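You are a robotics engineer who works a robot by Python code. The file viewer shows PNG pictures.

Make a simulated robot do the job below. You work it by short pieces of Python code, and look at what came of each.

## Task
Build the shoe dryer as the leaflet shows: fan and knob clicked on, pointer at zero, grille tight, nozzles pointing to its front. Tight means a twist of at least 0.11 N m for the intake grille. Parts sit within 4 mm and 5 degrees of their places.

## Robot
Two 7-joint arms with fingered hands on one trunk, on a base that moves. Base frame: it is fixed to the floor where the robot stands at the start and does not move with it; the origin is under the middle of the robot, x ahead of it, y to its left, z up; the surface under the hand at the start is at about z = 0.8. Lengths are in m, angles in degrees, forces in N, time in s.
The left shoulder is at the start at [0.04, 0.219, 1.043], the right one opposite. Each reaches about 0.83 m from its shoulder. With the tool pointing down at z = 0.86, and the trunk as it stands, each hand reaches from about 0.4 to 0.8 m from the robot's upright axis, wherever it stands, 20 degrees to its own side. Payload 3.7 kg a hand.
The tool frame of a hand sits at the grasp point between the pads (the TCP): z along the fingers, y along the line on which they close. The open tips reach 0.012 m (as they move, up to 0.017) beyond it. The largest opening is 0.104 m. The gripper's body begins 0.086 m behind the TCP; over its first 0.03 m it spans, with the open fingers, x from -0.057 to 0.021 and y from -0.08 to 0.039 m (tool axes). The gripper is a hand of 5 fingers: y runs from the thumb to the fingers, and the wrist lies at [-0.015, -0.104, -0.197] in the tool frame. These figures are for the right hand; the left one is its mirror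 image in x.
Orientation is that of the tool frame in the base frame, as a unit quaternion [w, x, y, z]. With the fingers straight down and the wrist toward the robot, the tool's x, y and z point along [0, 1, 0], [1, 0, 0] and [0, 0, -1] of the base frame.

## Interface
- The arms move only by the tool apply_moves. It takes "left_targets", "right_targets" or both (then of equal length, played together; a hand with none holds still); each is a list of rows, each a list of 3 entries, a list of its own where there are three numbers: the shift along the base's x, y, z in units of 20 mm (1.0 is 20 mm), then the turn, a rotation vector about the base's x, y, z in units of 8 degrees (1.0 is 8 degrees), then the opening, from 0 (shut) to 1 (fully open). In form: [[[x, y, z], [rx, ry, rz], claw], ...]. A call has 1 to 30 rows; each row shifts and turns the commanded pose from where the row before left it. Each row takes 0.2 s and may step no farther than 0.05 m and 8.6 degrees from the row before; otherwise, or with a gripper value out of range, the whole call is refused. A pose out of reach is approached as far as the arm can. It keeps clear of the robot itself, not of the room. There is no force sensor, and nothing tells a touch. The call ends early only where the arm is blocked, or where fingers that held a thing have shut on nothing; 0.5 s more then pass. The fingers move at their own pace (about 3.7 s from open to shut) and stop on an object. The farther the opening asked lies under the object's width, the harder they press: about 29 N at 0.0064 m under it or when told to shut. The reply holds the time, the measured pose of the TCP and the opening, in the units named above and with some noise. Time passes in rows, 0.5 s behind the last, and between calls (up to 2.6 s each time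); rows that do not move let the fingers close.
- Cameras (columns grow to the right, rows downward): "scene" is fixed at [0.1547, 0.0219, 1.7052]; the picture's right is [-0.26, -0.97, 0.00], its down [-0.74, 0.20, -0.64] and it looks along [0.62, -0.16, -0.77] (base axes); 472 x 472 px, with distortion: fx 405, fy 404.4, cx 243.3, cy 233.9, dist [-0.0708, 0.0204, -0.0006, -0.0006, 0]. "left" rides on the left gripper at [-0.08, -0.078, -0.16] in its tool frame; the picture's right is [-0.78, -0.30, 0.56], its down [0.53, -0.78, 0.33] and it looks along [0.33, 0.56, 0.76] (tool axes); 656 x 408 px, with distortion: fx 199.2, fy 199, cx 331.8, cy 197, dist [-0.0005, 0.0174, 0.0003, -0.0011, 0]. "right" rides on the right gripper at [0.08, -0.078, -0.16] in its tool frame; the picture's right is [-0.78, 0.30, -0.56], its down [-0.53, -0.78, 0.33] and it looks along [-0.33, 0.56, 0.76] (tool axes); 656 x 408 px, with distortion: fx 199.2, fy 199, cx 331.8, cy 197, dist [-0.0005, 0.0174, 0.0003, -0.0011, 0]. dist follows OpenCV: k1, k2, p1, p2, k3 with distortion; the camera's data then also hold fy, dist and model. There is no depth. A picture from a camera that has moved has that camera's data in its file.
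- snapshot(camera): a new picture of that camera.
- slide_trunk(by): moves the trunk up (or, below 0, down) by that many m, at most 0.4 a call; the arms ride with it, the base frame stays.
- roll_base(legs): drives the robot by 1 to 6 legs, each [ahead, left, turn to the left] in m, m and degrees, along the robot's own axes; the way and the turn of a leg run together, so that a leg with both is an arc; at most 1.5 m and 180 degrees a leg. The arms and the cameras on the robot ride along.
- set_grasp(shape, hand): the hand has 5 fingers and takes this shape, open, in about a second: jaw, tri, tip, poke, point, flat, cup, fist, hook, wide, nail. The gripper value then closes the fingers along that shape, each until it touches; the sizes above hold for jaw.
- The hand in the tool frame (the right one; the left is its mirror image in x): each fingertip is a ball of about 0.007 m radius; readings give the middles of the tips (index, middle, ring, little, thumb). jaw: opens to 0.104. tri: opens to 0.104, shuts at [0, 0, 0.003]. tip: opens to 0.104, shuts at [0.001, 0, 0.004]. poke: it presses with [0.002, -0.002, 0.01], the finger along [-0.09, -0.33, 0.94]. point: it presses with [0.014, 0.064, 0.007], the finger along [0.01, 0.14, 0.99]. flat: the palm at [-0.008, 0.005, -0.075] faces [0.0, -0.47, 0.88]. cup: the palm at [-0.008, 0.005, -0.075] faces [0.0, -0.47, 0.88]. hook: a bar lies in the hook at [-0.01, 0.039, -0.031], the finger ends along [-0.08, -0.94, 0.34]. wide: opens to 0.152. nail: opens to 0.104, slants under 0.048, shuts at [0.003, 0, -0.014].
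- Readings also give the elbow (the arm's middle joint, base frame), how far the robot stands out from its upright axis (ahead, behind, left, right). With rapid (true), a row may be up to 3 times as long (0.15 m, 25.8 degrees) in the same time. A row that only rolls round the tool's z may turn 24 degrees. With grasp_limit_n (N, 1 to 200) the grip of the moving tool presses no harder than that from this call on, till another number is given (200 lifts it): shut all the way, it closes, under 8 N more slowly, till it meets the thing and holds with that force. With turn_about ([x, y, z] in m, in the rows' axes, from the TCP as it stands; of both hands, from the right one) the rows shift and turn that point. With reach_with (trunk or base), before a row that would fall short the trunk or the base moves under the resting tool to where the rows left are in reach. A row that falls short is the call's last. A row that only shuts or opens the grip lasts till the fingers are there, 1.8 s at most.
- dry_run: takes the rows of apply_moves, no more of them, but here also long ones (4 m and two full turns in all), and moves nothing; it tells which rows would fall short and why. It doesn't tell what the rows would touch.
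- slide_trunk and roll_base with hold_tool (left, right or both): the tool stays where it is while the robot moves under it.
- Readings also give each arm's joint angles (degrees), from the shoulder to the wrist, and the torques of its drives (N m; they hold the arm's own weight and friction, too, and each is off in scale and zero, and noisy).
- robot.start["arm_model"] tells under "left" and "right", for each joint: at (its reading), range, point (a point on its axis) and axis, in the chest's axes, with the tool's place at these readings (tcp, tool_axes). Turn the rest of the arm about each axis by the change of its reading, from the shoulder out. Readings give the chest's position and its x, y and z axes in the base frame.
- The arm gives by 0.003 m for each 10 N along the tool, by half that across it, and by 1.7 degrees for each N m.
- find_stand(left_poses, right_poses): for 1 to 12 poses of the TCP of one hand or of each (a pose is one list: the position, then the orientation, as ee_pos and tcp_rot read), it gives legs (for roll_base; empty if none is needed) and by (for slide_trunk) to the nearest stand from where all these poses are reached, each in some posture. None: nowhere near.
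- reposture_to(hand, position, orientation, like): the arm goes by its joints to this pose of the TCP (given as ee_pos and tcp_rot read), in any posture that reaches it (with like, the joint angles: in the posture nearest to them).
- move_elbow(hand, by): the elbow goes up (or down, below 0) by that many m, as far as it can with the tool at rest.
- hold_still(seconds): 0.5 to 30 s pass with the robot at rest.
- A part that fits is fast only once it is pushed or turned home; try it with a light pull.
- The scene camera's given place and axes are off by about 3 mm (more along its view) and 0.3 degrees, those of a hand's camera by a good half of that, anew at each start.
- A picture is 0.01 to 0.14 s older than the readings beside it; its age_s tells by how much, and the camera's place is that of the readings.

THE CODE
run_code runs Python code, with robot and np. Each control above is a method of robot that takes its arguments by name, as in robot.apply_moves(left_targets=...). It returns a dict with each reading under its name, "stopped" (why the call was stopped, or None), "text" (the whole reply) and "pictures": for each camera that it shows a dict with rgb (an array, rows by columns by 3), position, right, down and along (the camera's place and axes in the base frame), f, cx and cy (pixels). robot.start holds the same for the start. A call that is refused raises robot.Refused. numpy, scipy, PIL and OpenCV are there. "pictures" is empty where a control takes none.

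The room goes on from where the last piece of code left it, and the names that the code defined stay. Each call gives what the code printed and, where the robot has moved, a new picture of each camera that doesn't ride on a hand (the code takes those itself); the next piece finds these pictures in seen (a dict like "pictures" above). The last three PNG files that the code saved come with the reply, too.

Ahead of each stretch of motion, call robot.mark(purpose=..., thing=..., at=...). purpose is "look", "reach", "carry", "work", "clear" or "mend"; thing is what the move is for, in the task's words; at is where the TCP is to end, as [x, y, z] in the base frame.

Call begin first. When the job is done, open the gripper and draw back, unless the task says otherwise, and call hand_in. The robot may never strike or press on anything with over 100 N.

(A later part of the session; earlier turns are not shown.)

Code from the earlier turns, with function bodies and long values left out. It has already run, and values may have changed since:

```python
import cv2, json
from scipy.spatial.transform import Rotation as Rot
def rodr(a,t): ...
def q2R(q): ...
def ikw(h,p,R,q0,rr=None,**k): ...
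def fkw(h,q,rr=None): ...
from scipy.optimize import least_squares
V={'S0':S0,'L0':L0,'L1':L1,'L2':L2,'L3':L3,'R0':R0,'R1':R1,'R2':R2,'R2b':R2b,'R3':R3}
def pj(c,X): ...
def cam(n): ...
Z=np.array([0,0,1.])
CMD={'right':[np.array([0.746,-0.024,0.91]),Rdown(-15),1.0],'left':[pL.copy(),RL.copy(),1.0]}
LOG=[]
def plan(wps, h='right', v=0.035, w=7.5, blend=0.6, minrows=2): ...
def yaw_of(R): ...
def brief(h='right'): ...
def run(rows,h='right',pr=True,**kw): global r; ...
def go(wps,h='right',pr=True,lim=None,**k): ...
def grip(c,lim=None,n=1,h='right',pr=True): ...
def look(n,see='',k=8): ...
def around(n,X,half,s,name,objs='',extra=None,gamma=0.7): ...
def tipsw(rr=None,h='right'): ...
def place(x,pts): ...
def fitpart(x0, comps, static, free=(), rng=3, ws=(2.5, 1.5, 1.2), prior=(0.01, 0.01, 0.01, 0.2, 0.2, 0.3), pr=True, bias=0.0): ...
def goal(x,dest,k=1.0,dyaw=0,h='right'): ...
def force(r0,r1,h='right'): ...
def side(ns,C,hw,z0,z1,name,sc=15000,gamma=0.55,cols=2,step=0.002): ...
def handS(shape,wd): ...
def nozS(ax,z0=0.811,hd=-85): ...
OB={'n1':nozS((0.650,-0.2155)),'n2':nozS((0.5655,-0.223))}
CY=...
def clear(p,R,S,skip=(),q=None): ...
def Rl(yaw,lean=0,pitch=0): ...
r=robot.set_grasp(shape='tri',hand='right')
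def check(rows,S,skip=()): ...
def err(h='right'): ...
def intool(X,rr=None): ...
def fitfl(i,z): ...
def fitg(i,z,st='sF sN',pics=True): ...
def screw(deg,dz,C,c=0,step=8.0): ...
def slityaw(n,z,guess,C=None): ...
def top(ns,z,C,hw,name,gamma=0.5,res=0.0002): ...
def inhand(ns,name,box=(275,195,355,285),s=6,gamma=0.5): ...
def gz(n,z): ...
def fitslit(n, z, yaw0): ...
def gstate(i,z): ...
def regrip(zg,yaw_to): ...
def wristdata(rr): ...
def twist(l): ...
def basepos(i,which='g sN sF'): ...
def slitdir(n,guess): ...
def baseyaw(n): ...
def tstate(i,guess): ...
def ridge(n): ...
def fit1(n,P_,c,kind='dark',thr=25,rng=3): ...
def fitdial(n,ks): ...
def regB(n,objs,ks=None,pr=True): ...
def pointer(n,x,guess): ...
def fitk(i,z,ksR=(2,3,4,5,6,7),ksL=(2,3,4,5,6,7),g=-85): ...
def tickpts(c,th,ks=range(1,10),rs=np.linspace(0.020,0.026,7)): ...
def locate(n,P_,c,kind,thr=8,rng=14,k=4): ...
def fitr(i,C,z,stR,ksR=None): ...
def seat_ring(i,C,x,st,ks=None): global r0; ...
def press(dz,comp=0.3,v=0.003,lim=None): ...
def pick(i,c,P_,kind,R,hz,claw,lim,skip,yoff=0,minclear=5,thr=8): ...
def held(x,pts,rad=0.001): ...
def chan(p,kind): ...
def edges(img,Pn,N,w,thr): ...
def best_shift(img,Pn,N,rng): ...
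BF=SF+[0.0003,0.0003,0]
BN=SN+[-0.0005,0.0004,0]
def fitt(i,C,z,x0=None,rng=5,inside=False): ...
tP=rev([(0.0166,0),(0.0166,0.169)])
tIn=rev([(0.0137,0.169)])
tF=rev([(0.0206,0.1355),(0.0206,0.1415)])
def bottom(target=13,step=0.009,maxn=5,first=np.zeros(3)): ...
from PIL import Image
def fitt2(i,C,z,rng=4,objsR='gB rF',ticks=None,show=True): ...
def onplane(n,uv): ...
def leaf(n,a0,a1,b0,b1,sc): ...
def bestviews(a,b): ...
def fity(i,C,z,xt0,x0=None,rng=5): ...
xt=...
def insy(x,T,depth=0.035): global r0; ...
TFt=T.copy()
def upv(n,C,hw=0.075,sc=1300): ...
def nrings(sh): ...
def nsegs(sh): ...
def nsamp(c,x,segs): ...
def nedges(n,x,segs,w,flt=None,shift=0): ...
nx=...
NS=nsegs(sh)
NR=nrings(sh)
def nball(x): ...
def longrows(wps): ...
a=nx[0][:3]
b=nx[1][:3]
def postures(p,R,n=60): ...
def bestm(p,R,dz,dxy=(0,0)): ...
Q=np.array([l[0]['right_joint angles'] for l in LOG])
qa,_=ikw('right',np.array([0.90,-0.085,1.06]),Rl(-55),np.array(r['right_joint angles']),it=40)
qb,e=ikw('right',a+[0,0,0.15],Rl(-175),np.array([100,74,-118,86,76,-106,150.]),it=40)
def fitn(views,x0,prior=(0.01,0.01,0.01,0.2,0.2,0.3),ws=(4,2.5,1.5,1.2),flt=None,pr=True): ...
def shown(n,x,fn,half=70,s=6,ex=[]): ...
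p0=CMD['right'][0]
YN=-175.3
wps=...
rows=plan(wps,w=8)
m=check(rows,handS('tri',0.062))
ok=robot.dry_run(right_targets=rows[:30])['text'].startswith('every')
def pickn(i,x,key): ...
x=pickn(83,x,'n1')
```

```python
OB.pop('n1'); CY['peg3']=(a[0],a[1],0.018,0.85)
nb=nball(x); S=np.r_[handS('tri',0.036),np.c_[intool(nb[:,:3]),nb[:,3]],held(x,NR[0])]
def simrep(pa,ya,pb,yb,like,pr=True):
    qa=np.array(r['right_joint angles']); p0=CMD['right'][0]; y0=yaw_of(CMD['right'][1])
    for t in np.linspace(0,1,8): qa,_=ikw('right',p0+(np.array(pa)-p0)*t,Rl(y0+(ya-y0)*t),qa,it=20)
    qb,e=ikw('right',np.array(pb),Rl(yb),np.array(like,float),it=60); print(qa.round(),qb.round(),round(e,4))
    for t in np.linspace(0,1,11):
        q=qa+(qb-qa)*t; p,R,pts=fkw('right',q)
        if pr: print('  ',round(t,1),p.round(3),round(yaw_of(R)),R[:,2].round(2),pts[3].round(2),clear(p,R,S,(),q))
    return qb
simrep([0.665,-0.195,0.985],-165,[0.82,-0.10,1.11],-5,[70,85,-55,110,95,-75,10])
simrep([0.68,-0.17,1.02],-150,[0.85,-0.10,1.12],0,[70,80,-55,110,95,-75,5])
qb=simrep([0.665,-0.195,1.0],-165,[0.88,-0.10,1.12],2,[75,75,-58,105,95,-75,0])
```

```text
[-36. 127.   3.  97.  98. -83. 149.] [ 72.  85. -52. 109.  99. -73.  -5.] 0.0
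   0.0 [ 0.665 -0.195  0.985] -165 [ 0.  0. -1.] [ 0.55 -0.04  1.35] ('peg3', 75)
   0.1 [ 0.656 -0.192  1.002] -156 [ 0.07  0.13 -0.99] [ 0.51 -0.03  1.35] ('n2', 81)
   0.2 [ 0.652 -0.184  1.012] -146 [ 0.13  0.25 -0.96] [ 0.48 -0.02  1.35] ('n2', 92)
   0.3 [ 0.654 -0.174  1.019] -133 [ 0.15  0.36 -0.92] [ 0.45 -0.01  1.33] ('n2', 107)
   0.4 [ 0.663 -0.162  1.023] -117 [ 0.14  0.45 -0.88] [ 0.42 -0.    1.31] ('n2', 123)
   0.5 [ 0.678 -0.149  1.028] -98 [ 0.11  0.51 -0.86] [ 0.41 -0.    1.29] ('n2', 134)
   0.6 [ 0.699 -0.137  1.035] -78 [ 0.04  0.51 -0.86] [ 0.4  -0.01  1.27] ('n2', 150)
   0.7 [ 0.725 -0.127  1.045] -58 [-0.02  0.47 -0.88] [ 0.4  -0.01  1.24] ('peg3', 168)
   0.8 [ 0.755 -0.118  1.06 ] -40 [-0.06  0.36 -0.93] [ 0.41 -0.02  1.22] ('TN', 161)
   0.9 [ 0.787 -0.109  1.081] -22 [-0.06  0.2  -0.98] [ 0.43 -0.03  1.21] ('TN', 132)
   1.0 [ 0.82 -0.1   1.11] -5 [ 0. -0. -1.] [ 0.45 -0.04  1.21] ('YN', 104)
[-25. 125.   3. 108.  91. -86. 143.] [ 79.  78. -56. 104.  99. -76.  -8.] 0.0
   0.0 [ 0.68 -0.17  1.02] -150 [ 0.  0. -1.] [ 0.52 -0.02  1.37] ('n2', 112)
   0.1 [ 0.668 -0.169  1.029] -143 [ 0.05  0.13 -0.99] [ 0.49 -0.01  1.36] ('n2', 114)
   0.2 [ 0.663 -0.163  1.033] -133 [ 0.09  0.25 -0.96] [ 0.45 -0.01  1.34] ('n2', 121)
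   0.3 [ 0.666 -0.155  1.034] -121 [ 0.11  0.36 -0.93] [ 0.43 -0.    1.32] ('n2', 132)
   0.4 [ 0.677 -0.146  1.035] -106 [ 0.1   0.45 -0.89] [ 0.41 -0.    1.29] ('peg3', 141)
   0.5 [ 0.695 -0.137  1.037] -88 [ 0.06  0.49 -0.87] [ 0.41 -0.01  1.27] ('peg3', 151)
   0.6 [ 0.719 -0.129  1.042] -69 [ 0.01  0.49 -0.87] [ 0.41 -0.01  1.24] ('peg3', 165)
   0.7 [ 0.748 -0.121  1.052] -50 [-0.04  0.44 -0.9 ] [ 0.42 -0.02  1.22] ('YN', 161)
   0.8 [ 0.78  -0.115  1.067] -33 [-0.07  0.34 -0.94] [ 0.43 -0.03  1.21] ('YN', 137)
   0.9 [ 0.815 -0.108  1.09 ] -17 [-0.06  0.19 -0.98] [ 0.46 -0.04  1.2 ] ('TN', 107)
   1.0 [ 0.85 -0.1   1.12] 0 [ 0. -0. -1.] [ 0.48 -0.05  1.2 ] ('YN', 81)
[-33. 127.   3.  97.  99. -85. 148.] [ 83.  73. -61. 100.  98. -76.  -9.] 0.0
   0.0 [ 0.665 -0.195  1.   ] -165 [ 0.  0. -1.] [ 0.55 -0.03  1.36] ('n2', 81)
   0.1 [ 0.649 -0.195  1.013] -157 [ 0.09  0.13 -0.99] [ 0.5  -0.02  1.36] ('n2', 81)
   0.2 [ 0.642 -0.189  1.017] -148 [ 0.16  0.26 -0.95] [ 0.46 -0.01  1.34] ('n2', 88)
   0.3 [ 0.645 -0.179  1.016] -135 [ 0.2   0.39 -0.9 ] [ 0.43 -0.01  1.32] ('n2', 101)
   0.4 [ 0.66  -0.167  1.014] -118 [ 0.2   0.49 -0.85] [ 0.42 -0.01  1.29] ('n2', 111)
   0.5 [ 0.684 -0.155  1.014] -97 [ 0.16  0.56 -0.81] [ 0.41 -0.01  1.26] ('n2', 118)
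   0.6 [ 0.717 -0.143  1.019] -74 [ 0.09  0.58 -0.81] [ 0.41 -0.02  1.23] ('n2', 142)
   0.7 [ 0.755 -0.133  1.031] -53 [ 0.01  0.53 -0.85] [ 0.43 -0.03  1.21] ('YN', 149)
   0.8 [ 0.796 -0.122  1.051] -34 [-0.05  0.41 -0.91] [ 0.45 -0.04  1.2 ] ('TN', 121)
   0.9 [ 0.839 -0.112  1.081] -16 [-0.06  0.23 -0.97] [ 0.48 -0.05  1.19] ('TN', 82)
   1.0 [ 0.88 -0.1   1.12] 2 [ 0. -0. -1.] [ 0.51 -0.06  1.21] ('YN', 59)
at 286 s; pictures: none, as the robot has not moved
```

```python
p0=CMD['right'][0]
rows=plan([(p0+[0.0005,0.0005,0.052],None,0,0.011),([0.665,-0.195,0.985],Rl(-165),0,0.025)]); ok=robot.dry_run(right_targets=rows)['text'].startswith('every'); m=check(rows,S,('peg3',))
def R2q_(R): q=Rot.from_matrix(R).as_quat(); return [float(q[3]),*map(float,q[:3])]
def toolpose(x):
    Rt=q2R(r['right_tcp_rot']); return intool(x[:3]),Rt.T@Rot.from_rotvec([x[3],x[4],0]).as_matrix()@rodr((0,0,1),x[5])
def worldpose(g):
    Rt=q2R(r['right_tcp_rot']); M=Rt@g[1]; ax=np.cross(Z,M[:,2]); sn=np.linalg.norm(ax); rv=ax/max(sn,1e-9)*np.arcsin(sn); Y=Rot.from_rotvec(rv).as_matrix().T@M
    return np.r_[np.array(r['right_ee_pos'])+Rt@g[0],rv[:2],np.arctan2(Y[1,0],Y[0,0])]
gp=toolpose(x)
if ok and m>5:
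    robot.mark(purpose='carry',thing='first nozzle onto the far tube',at=[1.106,-0.061,1.032])
    if run(rows):
        look('R84'); x=fitn(['R84'],worldpose(gp),prior=(0.004,0.004,0.003,0.1,0.1,0.1)); shown('R84',x,'a.png',100,4); g2=toolpose(x); print(g2[0],Rot.from_matrix(g2[1]@gp[1].T).as_rotvec(degrees=True))
        if r['right_gripper_width']>0.025 and np.linalg.norm(g2[0]-gp[0])<0.006:
            gp=g2; r=robot.reposture_to(hand='right',position=[0.83,-0.10,1.11],orientation=R2q_(Rl(-5)),like=[76,82,-56,107,99,-73,-5])
            CMD['right']=[np.array([0.83,-0.10,1.11]),Rl(-5),0.0]; brief()
            look('R85'); x=fitn(['R85'],worldpose(gp),prior=(0.004,0.004,0.003,0.1,0.1,0.1)); shown('R85',x,'b.png',100,4); g2=toolpose(x); print(g2[0],Rot.from_matrix(g2[1]@gp[1].T).as_rotvec(degrees=True))
```

```text
clearance ('n2', 19) end ('n2', 75) rows 10 q [-39. 117.  16.  97.  90. -94. 150.] 0.0
t=288.4 stop=None pos=[ 0.6635 -0.1951  0.9878] err_mm=[-1.5 -0.1  2.8] yaw=-165.5 rerr=[-0.16 -0.02 -0.46] w=0.033
  q=[-36.0, 121.7, 8.5, 96.7, 94.1, -89.2, 149.4] tau=[9.52, 7.61, 6.08, -2.56, -0.45, -0.88, -0.21] elb=[0.5322, -0.0392, 1.3347] cz=1.208
  tips=[[0.0088, 0.0202, 0.004], [-0.0094, 0.0208, 0.0042], [-0.0244, -0.0053, -0.0646], [-0.0366, -0.0053, -0.0706], [-0.0004, -0.0287, 0.0034]]
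nozzle [ 0.6645 -0.1944  0.9331] [  1.08  -0.03 -72.68] [(158, 0.19)]
a.png R84 box (215, 131, 415, 331) 4
[-0.0005 -0.0012  0.0547] [ 0.5857 -0.2382  0.0309]
t=292.8 stop=None pos=[ 0.8293 -0.0994  1.1103] err_mm=[-0.7  0.6  0.3] yaw=-4.8 rerr=[0.25 0.07 0.22] w=0.0329
  q=[71.9, 82.9, -50.6, 108.3, 97.4, -74.1, -4.0] tau=[8.08, 3.23, 8.71, 0.5, 0.02, 0.86, -0.16] elb=[0.4567, -0.0404, 1.2043] cz=1.2069
  tips=[[0.0088, 0.0202, 0.004], [-0.0094, 0.0208, 0.0042], [-0.0252, -0.0038, -0.0645], [-0.0366, -0.0053, -0.0706], [-0.0004, -0.0287, 0.0034]]
nozzle [ 0.8266 -0.102   1.0543] [-0.48  1.28 88.57] [(222, 0.23)]
b.png R85 box (215, 131, 415, 331) 4
[-0.0031 -0.0024  0.056 ] [ 0.8313  0.3834 -0.5626]
at 293 s; pictures: scene, a.png, b.png
```

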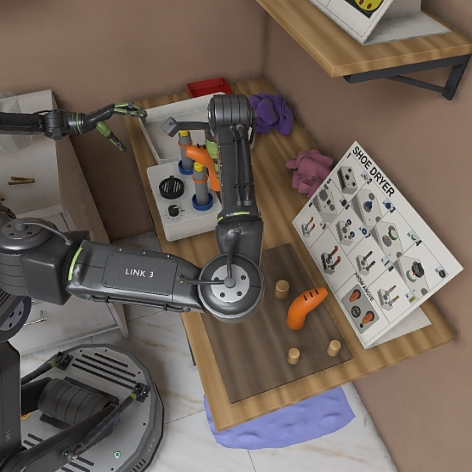

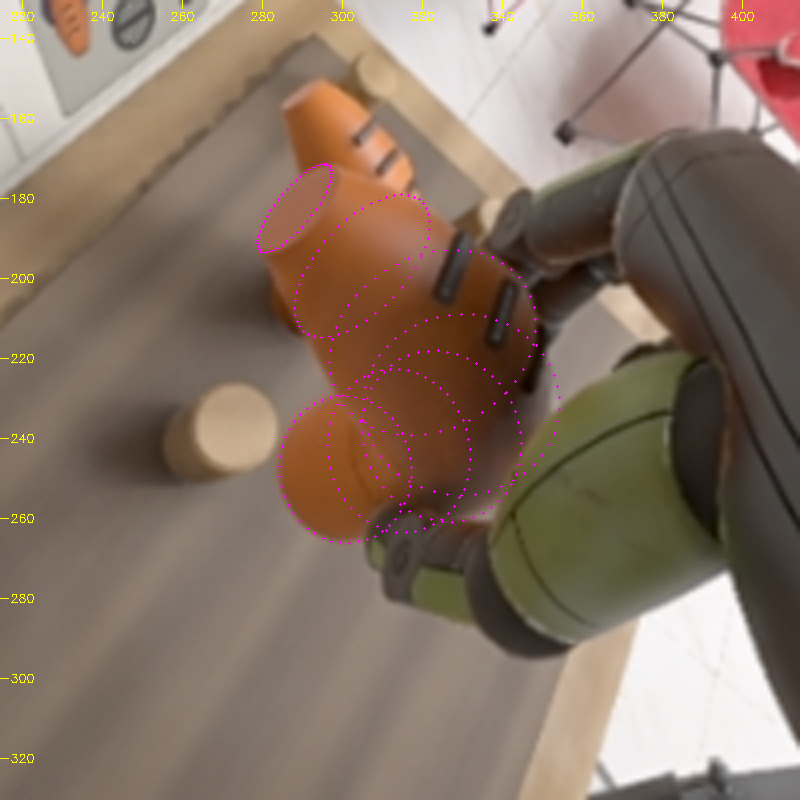

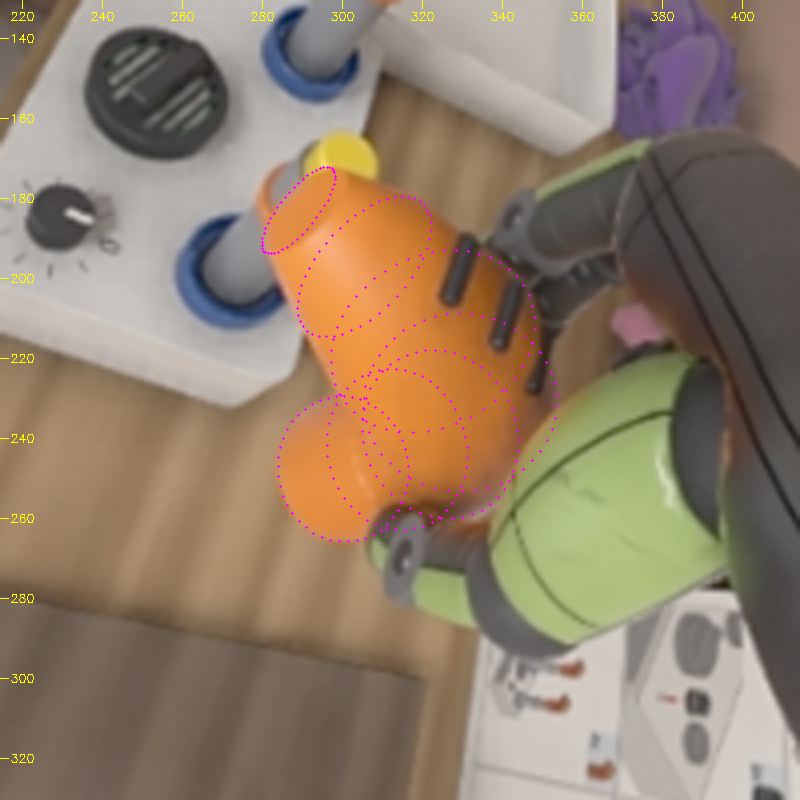

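```python
print(tipsw(h='left').round(3))
def fitnt(i,C,xt0,x0):
    R_,L_=f'R{i}',f'L{i}'; far=C is BF
    if R_ not in V: look(R_); look(L_)
    regB(R_,'gB rF' if far else 'gB rN',None); regB(L_,'gB rF rN',(4,5,6))
    t=fitpart(xt0,[(R_,tF,'orange',8,lambda P,N:N[:,0]<-0.2),(L_,tF,'orange',8),(L_,tP,'any',8,lambda P,N:np.abs(N[:,0])>0.8)],{},rng=0,prior=(0.0007,0.0007,0.001,0.05,0.05))
    T=place(t,np.array([[0,0,0.169]]))[0]
    y=fitn([R_,L_],x0,prior=(0.005,0.005,0.005,0.1,0.1,0.1))
    print('tube top',T,'offset mm',((y[:3]-T)*1000).round(2)); ex=[place(t,q) for q in(tF,tIn)]+[place(y,g) for g in NR]
    around(R_,T+[0,0,0.06],(65,55),8,'b.png','',ex); around(L_,T+[0,0,0.045],(55,65),7,'c.png','',ex); return t,T,y
gp=g2
pg,Rg=goal(np.r_[x[:3]-err(),x[3:5]],np.r_[TFt[:2],1.031],k=0.7,dyaw=6.7); pg=pg-np.array([-0.0003,-0.001,0.002])
wps=[(pg+[-0.04,-0.005,0.022],Rg,0,0.04),(pg,Rg,0,0.014)]
rows=plan(wps); m=check(rows,S); t_=robot.dry_run(right_targets=rows+[[[0,0,-2.8],[0,0,0],0]])['text']; print(t_[:200],pg); check(rows,S,('TF','YF'))
if t_.startswith('every') and m>=0:
    run(rows); xt,T,x=fitnt(86,BF,xt,worldpose(gp))
```

```text
[[1.183 0.039 1.029]
 [1.198 0.035 1.024]
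 [1.216 0.036 1.02 ]
 [1.235 0.052 1.023]
 [1.161 0.112 0.941]]
clearance ('YF', 3) end ('YF', 3) rows 12 q [ 82.  33. -60.  68.  77. -74.  -6.] 0.0
every row is in reach
right fingertips at the last pose, as now bent (base frame): [[1.127, -0.05, 1.025], [1.129, -0.068, 1.025], [1.103, -0.086, 1.094], [1.102, -0.098, 1.099], [1.078, -0.061, 1.025 [ 1.1074 -0.06    1.0851]
clearance ('YN', 26) end ('TN', 122) rows 12 q [ 82.  33. -60.  68.  77. -74.  -6.] 0.0
t=295.6 stop=None pos=[ 1.1091 -0.0608  1.0849] err_mm=[ 1.7 -0.8 -0.2] yaw=1.5 rerr=[ 0.14 -0.03 -0.24] w=0.0331
  q=[82.8, 33.1, -60.3, 68.1, 77.8, -73.4, -5.2] tau=[18.08, 0.4, 7.71, 2.71, 0.06, 0.86, -0.18] elb=[0.7256, -0.037, 1.1815] cz=1.2074
  tips=[[0.0079, 0.0204, 0.005], [-0.0094, 0.0208, 0.0042], [-0.0252, -0.0038, -0.0645], [-0.0366, -0.0053, -0.0706], [-0.0002, -0.0293, 0.003]]
regB R86 [-0.05  0.03 -0.36] [-0.02 -0.06 -0.02] ([(159, 0.1), (93, 0.19)], array([0., 0.]))
regB L86 [-0.04 -1.09  0.07] [ 0.1   0.03 -0.03] ([(120, 0.24), (89, 0.25), (88, 0.32)], array([0.0071, 0.0039]))
part [ 1.103  -0.0637  0.8354] tilt [-0.1   0.44] [(42, 0.1), (35, 0.1), (120, 0.27)]
nozzle [ 1.1056 -0.0611  1.0305] [ 1.24 -1.   94.95] [(217, 0.29), (251, 0.22)]
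tube top [ 1.1043 -0.0634  1.0044] offset mm [ 1.29  2.28 26.12]
b.png R86 box (251, 189, 381, 299) 8
c.png L86 box (326, 90, 436, 220) 7
at 296 s; pictures: scene, b.png, c.png
```

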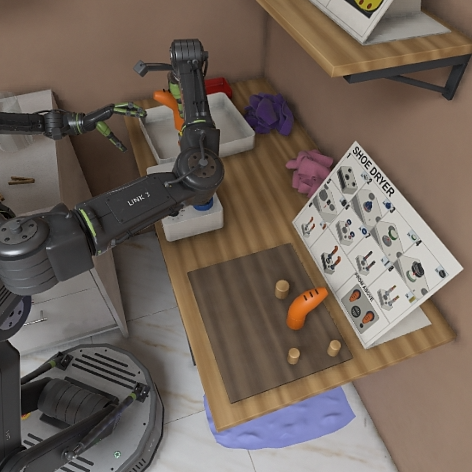

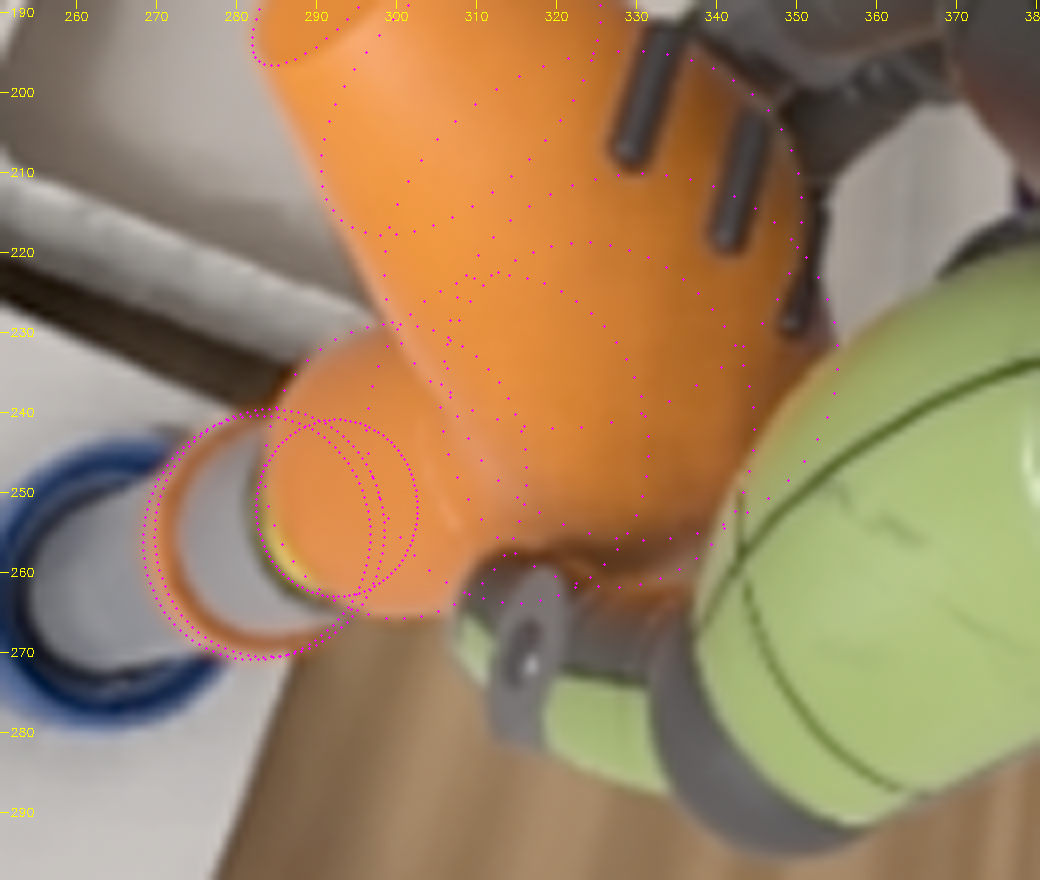

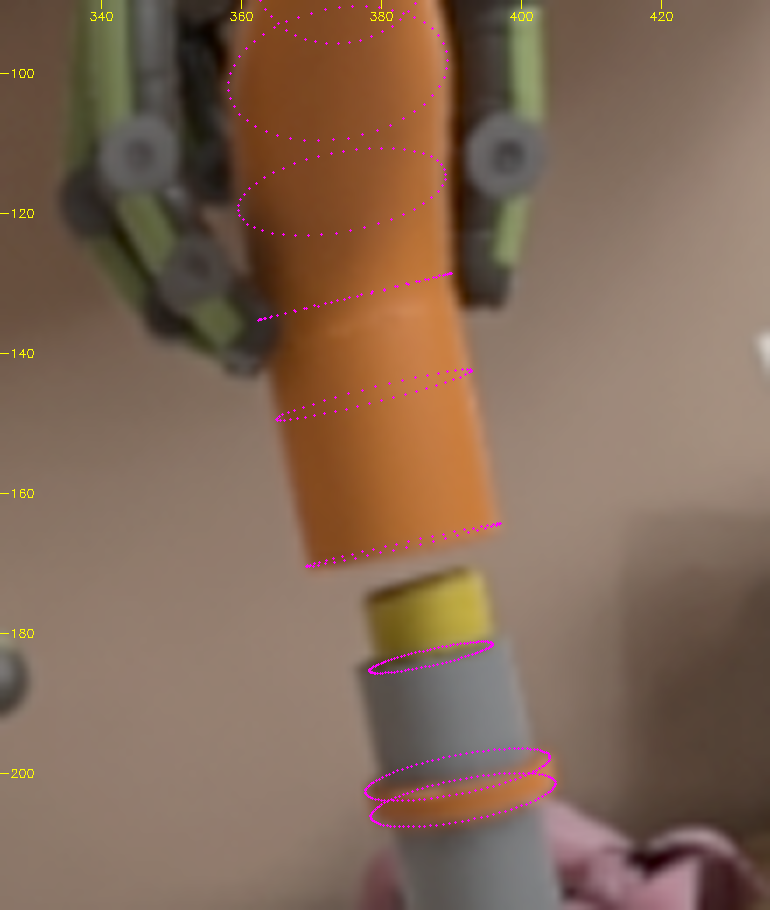

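```python
r0=dict(r)
p1,R1=goal(x,T+[0,0,0.02],k=0.9,dyaw=94.9-np.degrees(x[5])); p2=p1+[0,0,-0.016]
go([(p1,R1,0,0.005),(p2,R1,0,0.005)]); print(force(r0,r))
xt,T,x=fitnt(87,BF,xt,np.r_[T+[0,0,0.004],0,0,np.radians(94.9)])
```

```text
t=297.4 stop=None pos=[ 1.107  -0.0624  1.0632] err_mm=[ 0.1 -1.2  0.3] yaw=1.6 rerr=[-0.06  0.19 -0.03] w=0.0332
  q=[81.6, 33.6, -62.7, 69.1, 77.0, -71.3, -5.0] tau=[18.37, 0.85, 7.64, 2.57, 0.2, 0.86, -0.14] elb=[0.7229, -0.0386, 1.1769] cz=1.2079
  tips=[[0.0079, 0.0204, 0.005], [-0.0094, 0.0208, 0.0042], [-0.0252, -0.0038, -0.0645], [-0.0366, -0.0053, -0.0706], [0.0006, -0.0288, 0.0026]]
[-0.4  0.3  0.4]
regB R87 [0.01 0.45 0.1 ] [-0.05 -0.02 -0.08] ([(168, 0.1), (96, 0.21)], array([0., 0.]))
regB L87 [-0.08 -1.1   0.15] [ 0.11  0.03 -0.03] ([(118, 0.24), (90, 0.25), (90, 0.27)], array([0.0091, 0.0009]))
part [ 1.1025 -0.0636  0.8353] tilt [0.07 0.7 ] [(45, 0.09), (36, 0.2), (114, 0.25)]
nozzle [ 1.1038 -0.0631  1.0091] [ 0.04 -0.57 92.59] [(206, 0.23), (224, 0.23)]
tube top [ 1.1046 -0.0638  1.0043] offset mm [-0.72  0.73  4.83]
b.png R87 box (262, 184, 392, 294) 8
c.png L87 box (326, 90, 436, 220) 7
at 297 s; pictures: scene, b.png, c.png
```

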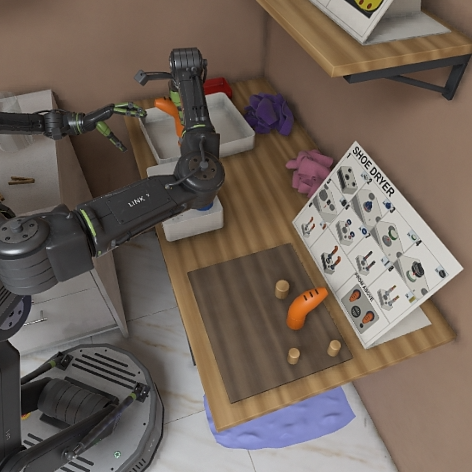

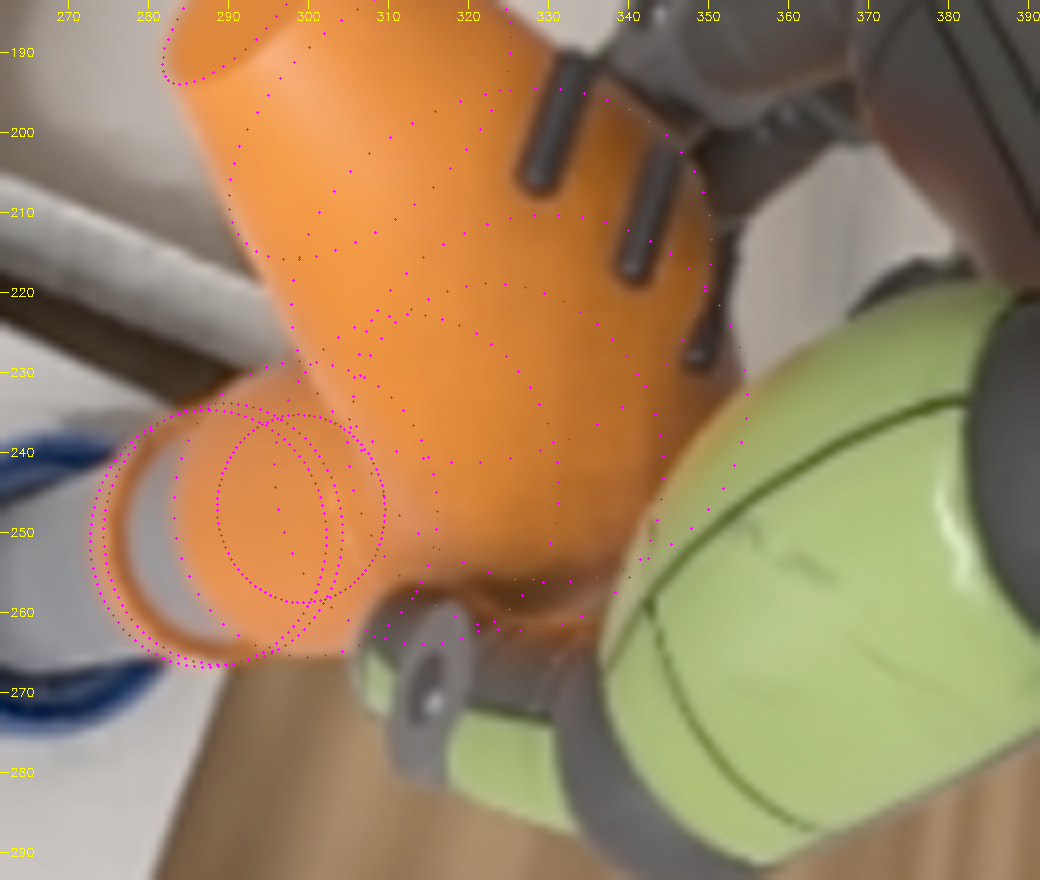

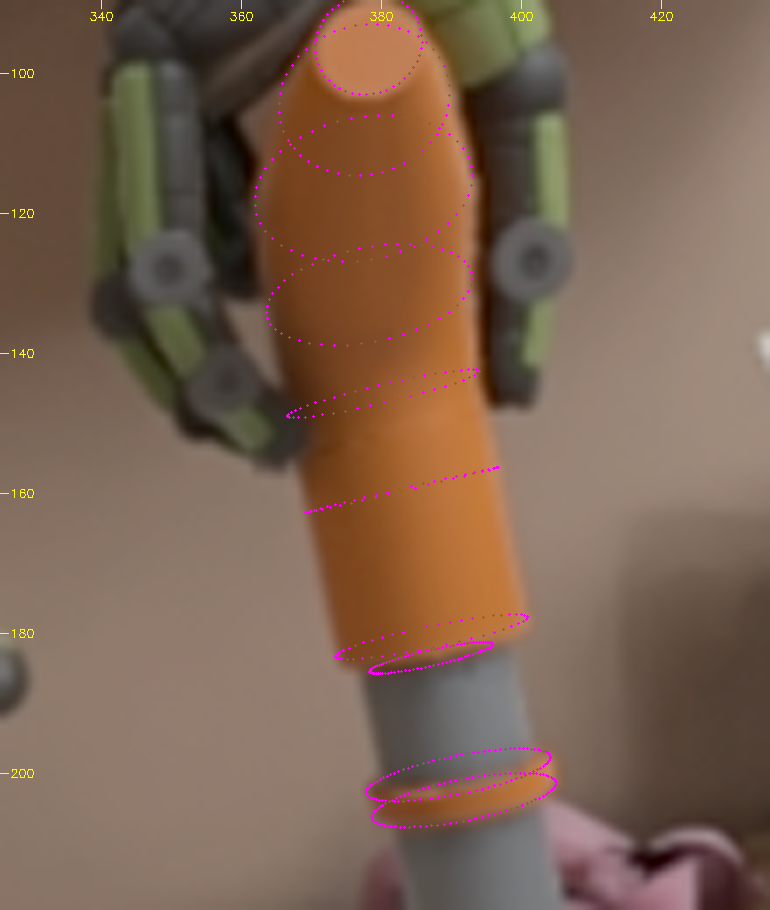

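```python
def insn(x,T,dyaw):
    global r0
    r0=dict(r); e0=err()[2]
    p1,R1=goal(x,np.r_[T[:2]+0.25*(x[:2]-T[:2]),T[2]+0.0035],k=0.6,dyaw=dyaw); p2=p1+[0,0,-0.009]
    go([(p1,R1,0,0.005),(p2,R1,0,0.004)]); f=force(r0,r); print(f)
    if err()[2]-e0<0.0022 and f[2]>-2.5:
        go([(p1+[0,0,-0.027],None,0,0.007),(p1+[0,0,-0.033],None,0,0.004)]); print(force(r0,r)); return True
    return False
gp=toolpose(x)
ok=insn(x,T,1.3)
xt,T,x=fitnt(88,BF,xt,worldpose(gp))
```

```text
t=298.6 stop=None pos=[ 1.1083 -0.0614  1.0523] err_mm=[ 0.6  0.3 -0.2] yaw=3.0 rerr=[ 0.05 -0.06  0.04] w=0.0331
  q=[80.4, 33.4, -62.5, 68.3, 77.5, -70.5, -7.3] tau=[17.89, 0.73, 7.89, 3.31, 0.08, 0.85, -0.12] elb=[0.7226, -0.0394, 1.1699] cz=1.2079
  tips=[[0.0079, 0.0204, 0.005], [-0.0094, 0.0208, 0.0042], [-0.0252, -0.0038, -0.0645], [-0.0366, -0.0053, -0.0706], [0.0006, -0.0288, 0.0026]]
[ 0.1 -0.  -0.1]
t=300.2 stop=None pos=[ 1.1089 -0.0603  1.0338] err_mm=[1.2 1.4 5.3] yaw=3.1 rerr=[-0.02 -0.47  0.13] w=0.0325
  q=[78.2, 33.5, -62.5, 68.5, 76.7, -68.4, -7.7] tau=[13.08, 0.28, 4.46, 2.0, -0.32, 0.06, -0.17] elb=[0.7215, -0.0352, 1.1608] cz=1.2073
  tips=[[0.0097, 0.0186, 0.0037], [-0.0094, 0.0208, 0.0042], [-0.0252, -0.0038, -0.0645], [-0.0366, -0.0053, -0.0706], [-0.0011, -0.0291, 0.0026]]
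[ 1.  -0.6 -9.2]
regB R88 [0.46 0.18 0.34] [ 0.03  0.09 -0.09] ([(185, 0.08), (100, 0.1)], array([0., 0.]))
regB L88 [-0.12 -1.13  0.04] [ 0.11  0.04 -0.03] ([(121, 0.29), (89, 0.24), (88, 0.27)], array([0.017 , 0.0052]))
part [ 1.1023 -0.0636  0.8352] tilt [0.17 1.05] [(48, 0.1), (33, 0.19), (86, 0.27)]
nozzle [ 1.1044 -0.0625  0.9793] [ 0.4   0.61 96.95] [(212, 0.29), (216, 0.24)]
tube top [ 1.1054 -0.0641  1.0042] offset mm [ -0.96   1.64 -24.91]
b.png R88 box (282, 179, 412, 289) 8
c.png L88 box (325, 91, 435, 221) 7
at 300 s; pictures: scene, b.png, c.png
```

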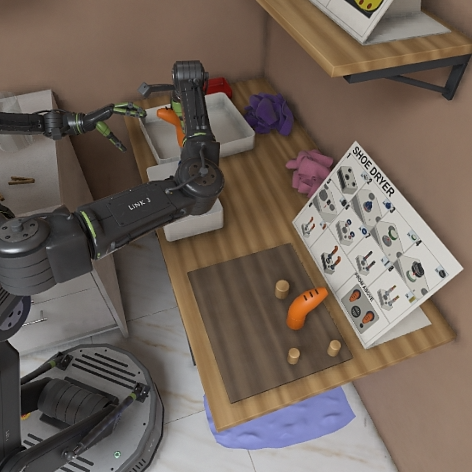

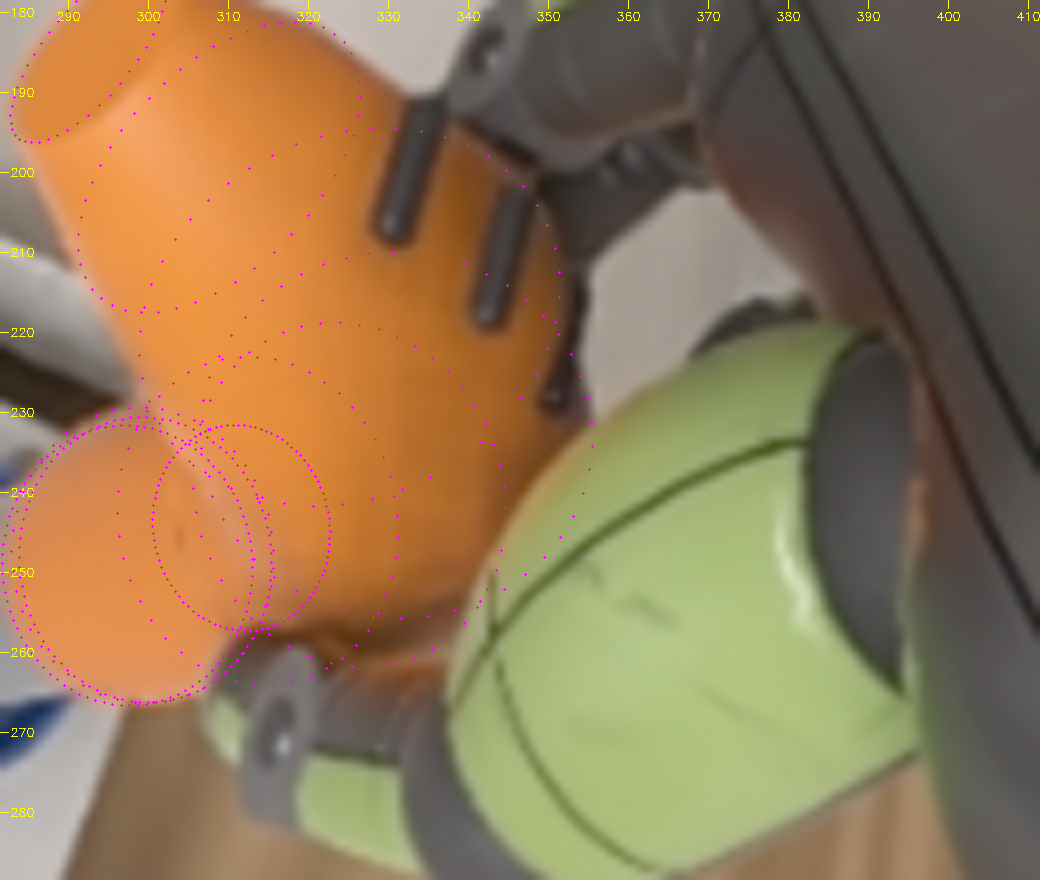

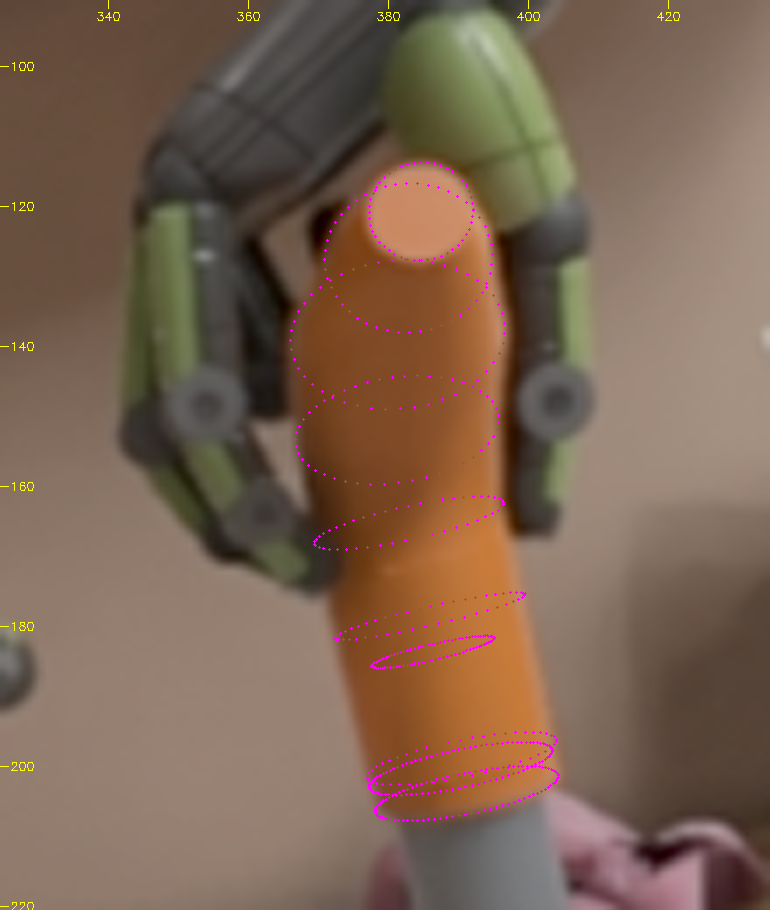

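```python
side(['L87','L88'],np.r_[T[:2],0]+[0.002,0.015,0],0.035,0.96,1.02,'a.png',sc=11000,gamma=0.7,step=0.005)
```

```text
at 300 s; pictures: a.png
```

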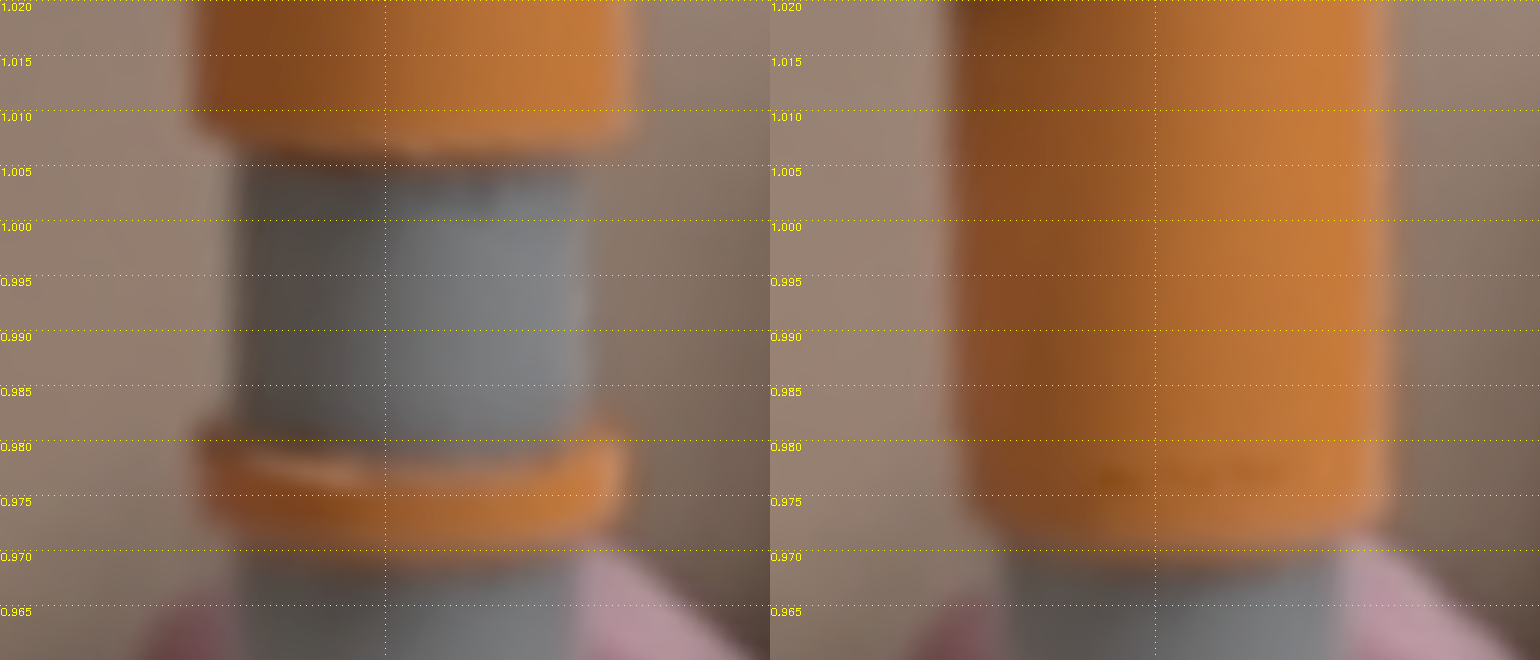

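```python
robot.mark(purpose='clear',thing='first nozzle',at=[1.107,-0.062,1.12])
run([[[0,0,0.17],[0,0,-0.06],0.6],[[0,0,0],[0,0,0],0.6]])
xt,T,x=fitnt(89,BF,xt,x); xF=x.copy()
print(np.degrees(np.arctan2(*(BF-BN)[[1,0]]))+90)
```

```text
t=301.0 stop=None pos=[ 1.1086 -0.0619  1.0304] err_mm=[ 0.9 -0.2 -1.5] yaw=2.6 rerr=[0.21 0.1  0.12] w=0.0541
  q=[78.2, 33.5, -62.7, 68.6, 76.5, -68.7, -7.0] tau=[18.12, 0.43, 7.94, 2.7, 0.07, 0.69, -0.15] elb=[0.7192, -0.0388, 1.1594] cz=1.2069
  tips=[[0.0087, 0.0327, 0.0038], [-0.0088, 0.0337, 0.0046], [-0.0252, -0.0051, -0.0644], [-0.037, -0.0056, -0.0696], [-0.0006, -0.0384, 0.0035]]
regB R89 [ 0.17  0.84 -0.48] [-0.15 -0.02 -0.11] ([(183, 0.06), (99, 0.2)], array([0., 0.]))
regB L89 [-0.04 -1.07  0.16] [ 0.1   0.03 -0.03] ([(120, 0.24), (90, 0.26), (88, 0.27)], array([0.0063, 0.0051]))
part [ 1.1022 -0.0636  0.8353] tilt [0.06 1.03] [(49, 0.07), (30, 0.18), (80, 0.28)]
nozzle [ 1.1038 -0.0619  0.9792] [ 0.59  1.41 98.04] [(262, 0.32), (215, 0.42)]
tube top [ 1.1053 -0.0638  1.0043] offset mm [ -1.43   1.95 -25.1 ]
b.png R89 box (282, 178, 412, 288) 8
c.png L89 box (325, 90, 435, 220) 7
94.99213734673513
at 301 s; pictures: scene, b.png, c.png
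```

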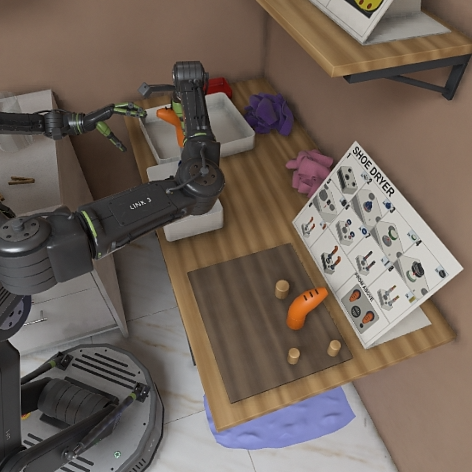

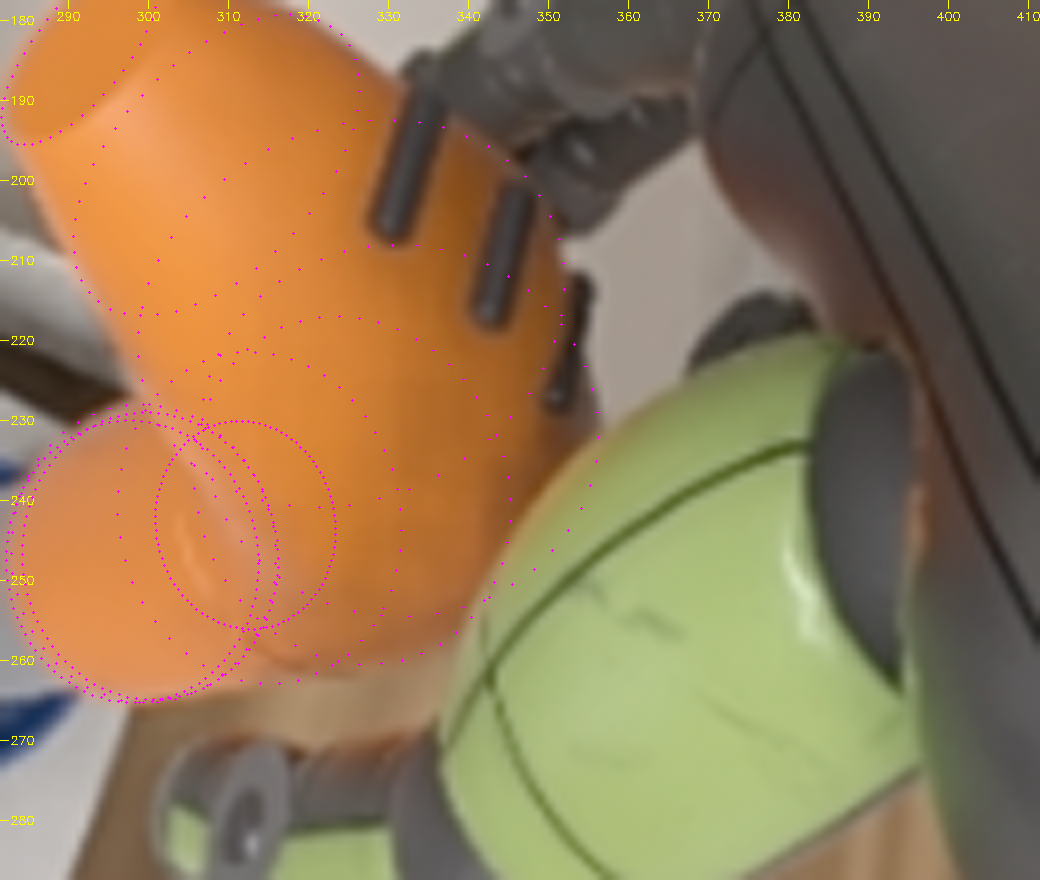

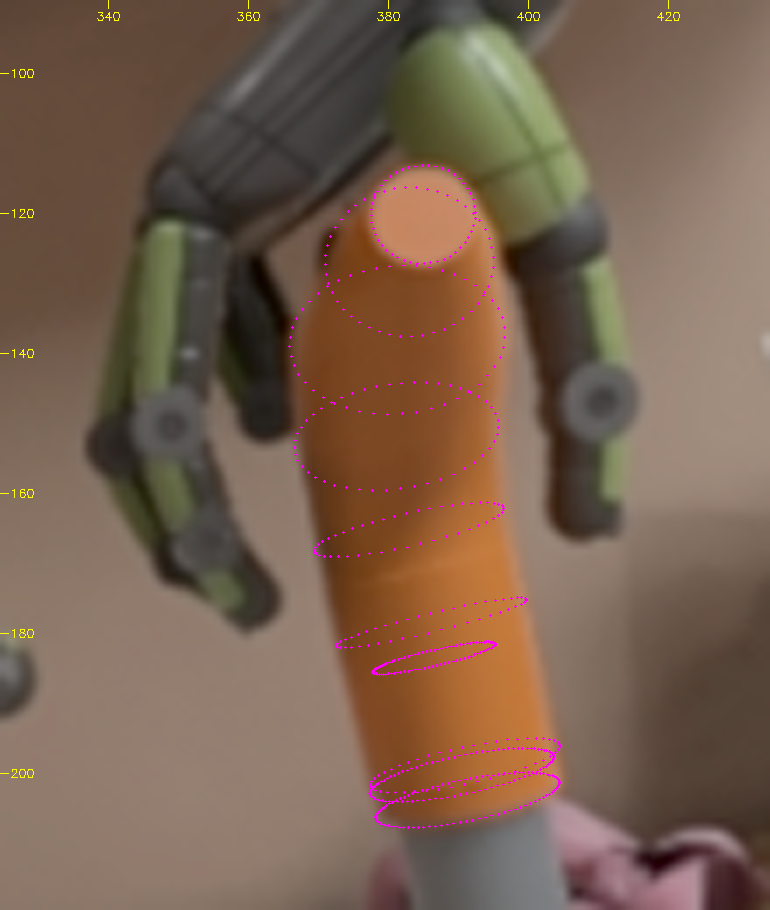

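```python
look('R90'); look('L90'); look('S90'); regB('R90','gB rF',None); regB('L90','gB rF rN',(4,5,6))
NS0=list(NS); NSm=[np.r_[NR[0]-[0,0,0.008],NR[1]]]+NS0[1:]; NSh=[np.r_[NR[0]-[0,0,0.0018],NR[1]]]+NS0[1:]
NS=NSm
for vv in (['R90'],['L90'],['R90','L90'],['R89','L89']): xx=fitn(vv,xF,prior=(0.004,0.004,0.002,0.06,0.06,0.2))
xF=xx
NS=NS0; xa=fitn(['R83a'],nx[0],prior=(0.02,0.02,1e-4,1e-3,1e-3,0.05)); xb=fitn(['R82'],nx[0],prior=(0.02,0.02,1e-4,1e-3,1e-3,0.05))
def bars(n,x,fn=None):
    out=[];ims=[]
    for s_,z_ in((0.013,0.1052),(0.026,0.1121),(0.039,0.1167)):
        u,v=np.meshgrid(np.linspace(-0.013,0.013,260),np.linspace(0.006,-0.006,120)); X=place(x,np.c_[s_+v.ravel(),u.ravel(),np.full(u.size,z_)])
        uv=pj(cam(n),X).astype(np.float32); im=cv2.remap(V[n]['rgbf'].astype(np.float32),uv[:,0].reshape(u.shape),uv[:,1].reshape(u.shape),cv2.INTER_CUBIC); ims.append(im)
        wg=np.clip((im[...,2]+1)/(im[...,0]+1)-0.45,0,0.3)*(np.abs(u)<0.0055); ok=wg.sum(0)>0.5
        if ok.sum()>50: cv_=(wg*v).sum(0)[ok]/wg.sum(0)[ok]; out.append(round(float(np.degrees(x[5]-np.arctan(np.polyfit(u[0][ok],cv_,1)[0]))),1))
    return out,np.clip(np.vstack(ims[::-1]),0,255).astype(np.uint8)
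o=[bars(n,xx) for n,xx in(('R82',xb),('R83a',xa),('R89',xF),('R90',xF))]; print([k[0] for k in o]); Image.fromarray(np.hstack([k[1] for k in o])).save('a.png')
NS=NSh
```

```text
regB R90 [ 0.18  0.83 -0.49] [-0.15 -0.02 -0.1 ] ([(183, 0.06), (99, 0.2)], array([0., 0.]))
regB L90 [-0.06 -1.09  0.15] [ 0.1   0.03 -0.03] ([(120, 0.24), (90, 0.25), (87, 0.27)], array([0.0079, 0.0047]))
nozzle [ 1.1052 -0.0638  0.9794] [-0.49  0.93 98.1 ] [(257, 0.29)]
nozzle [ 1.1039 -0.063   0.9795] [-0.34  1.5  98.78] [(244, 0.3)]
nozzle [ 1.1045 -0.0629  0.9796] [ 0.03  0.94 97.75] [(256, 0.4), (251, 0.4)]
nozzle [ 1.1044 -0.0628  0.9796] [ 0.07  0.99 97.8 ] [(261, 0.35), (249, 0.34)]
nozzle [ 0.6481 -0.2156  0.8113] [  0.01  -0.   -85.62] [(249, 0.19)]
nozzle [ 0.6499 -0.2155  0.8113] [ -0.    -0.   -85.32] [(235, 0.21)]
[[-85.3, -84.6], [-78.1, -83.8, -90.4], [103.0, 96.1, 95.7], [103.4, 96.0, 95.8]]
at 301 s; pictures: a.png
```

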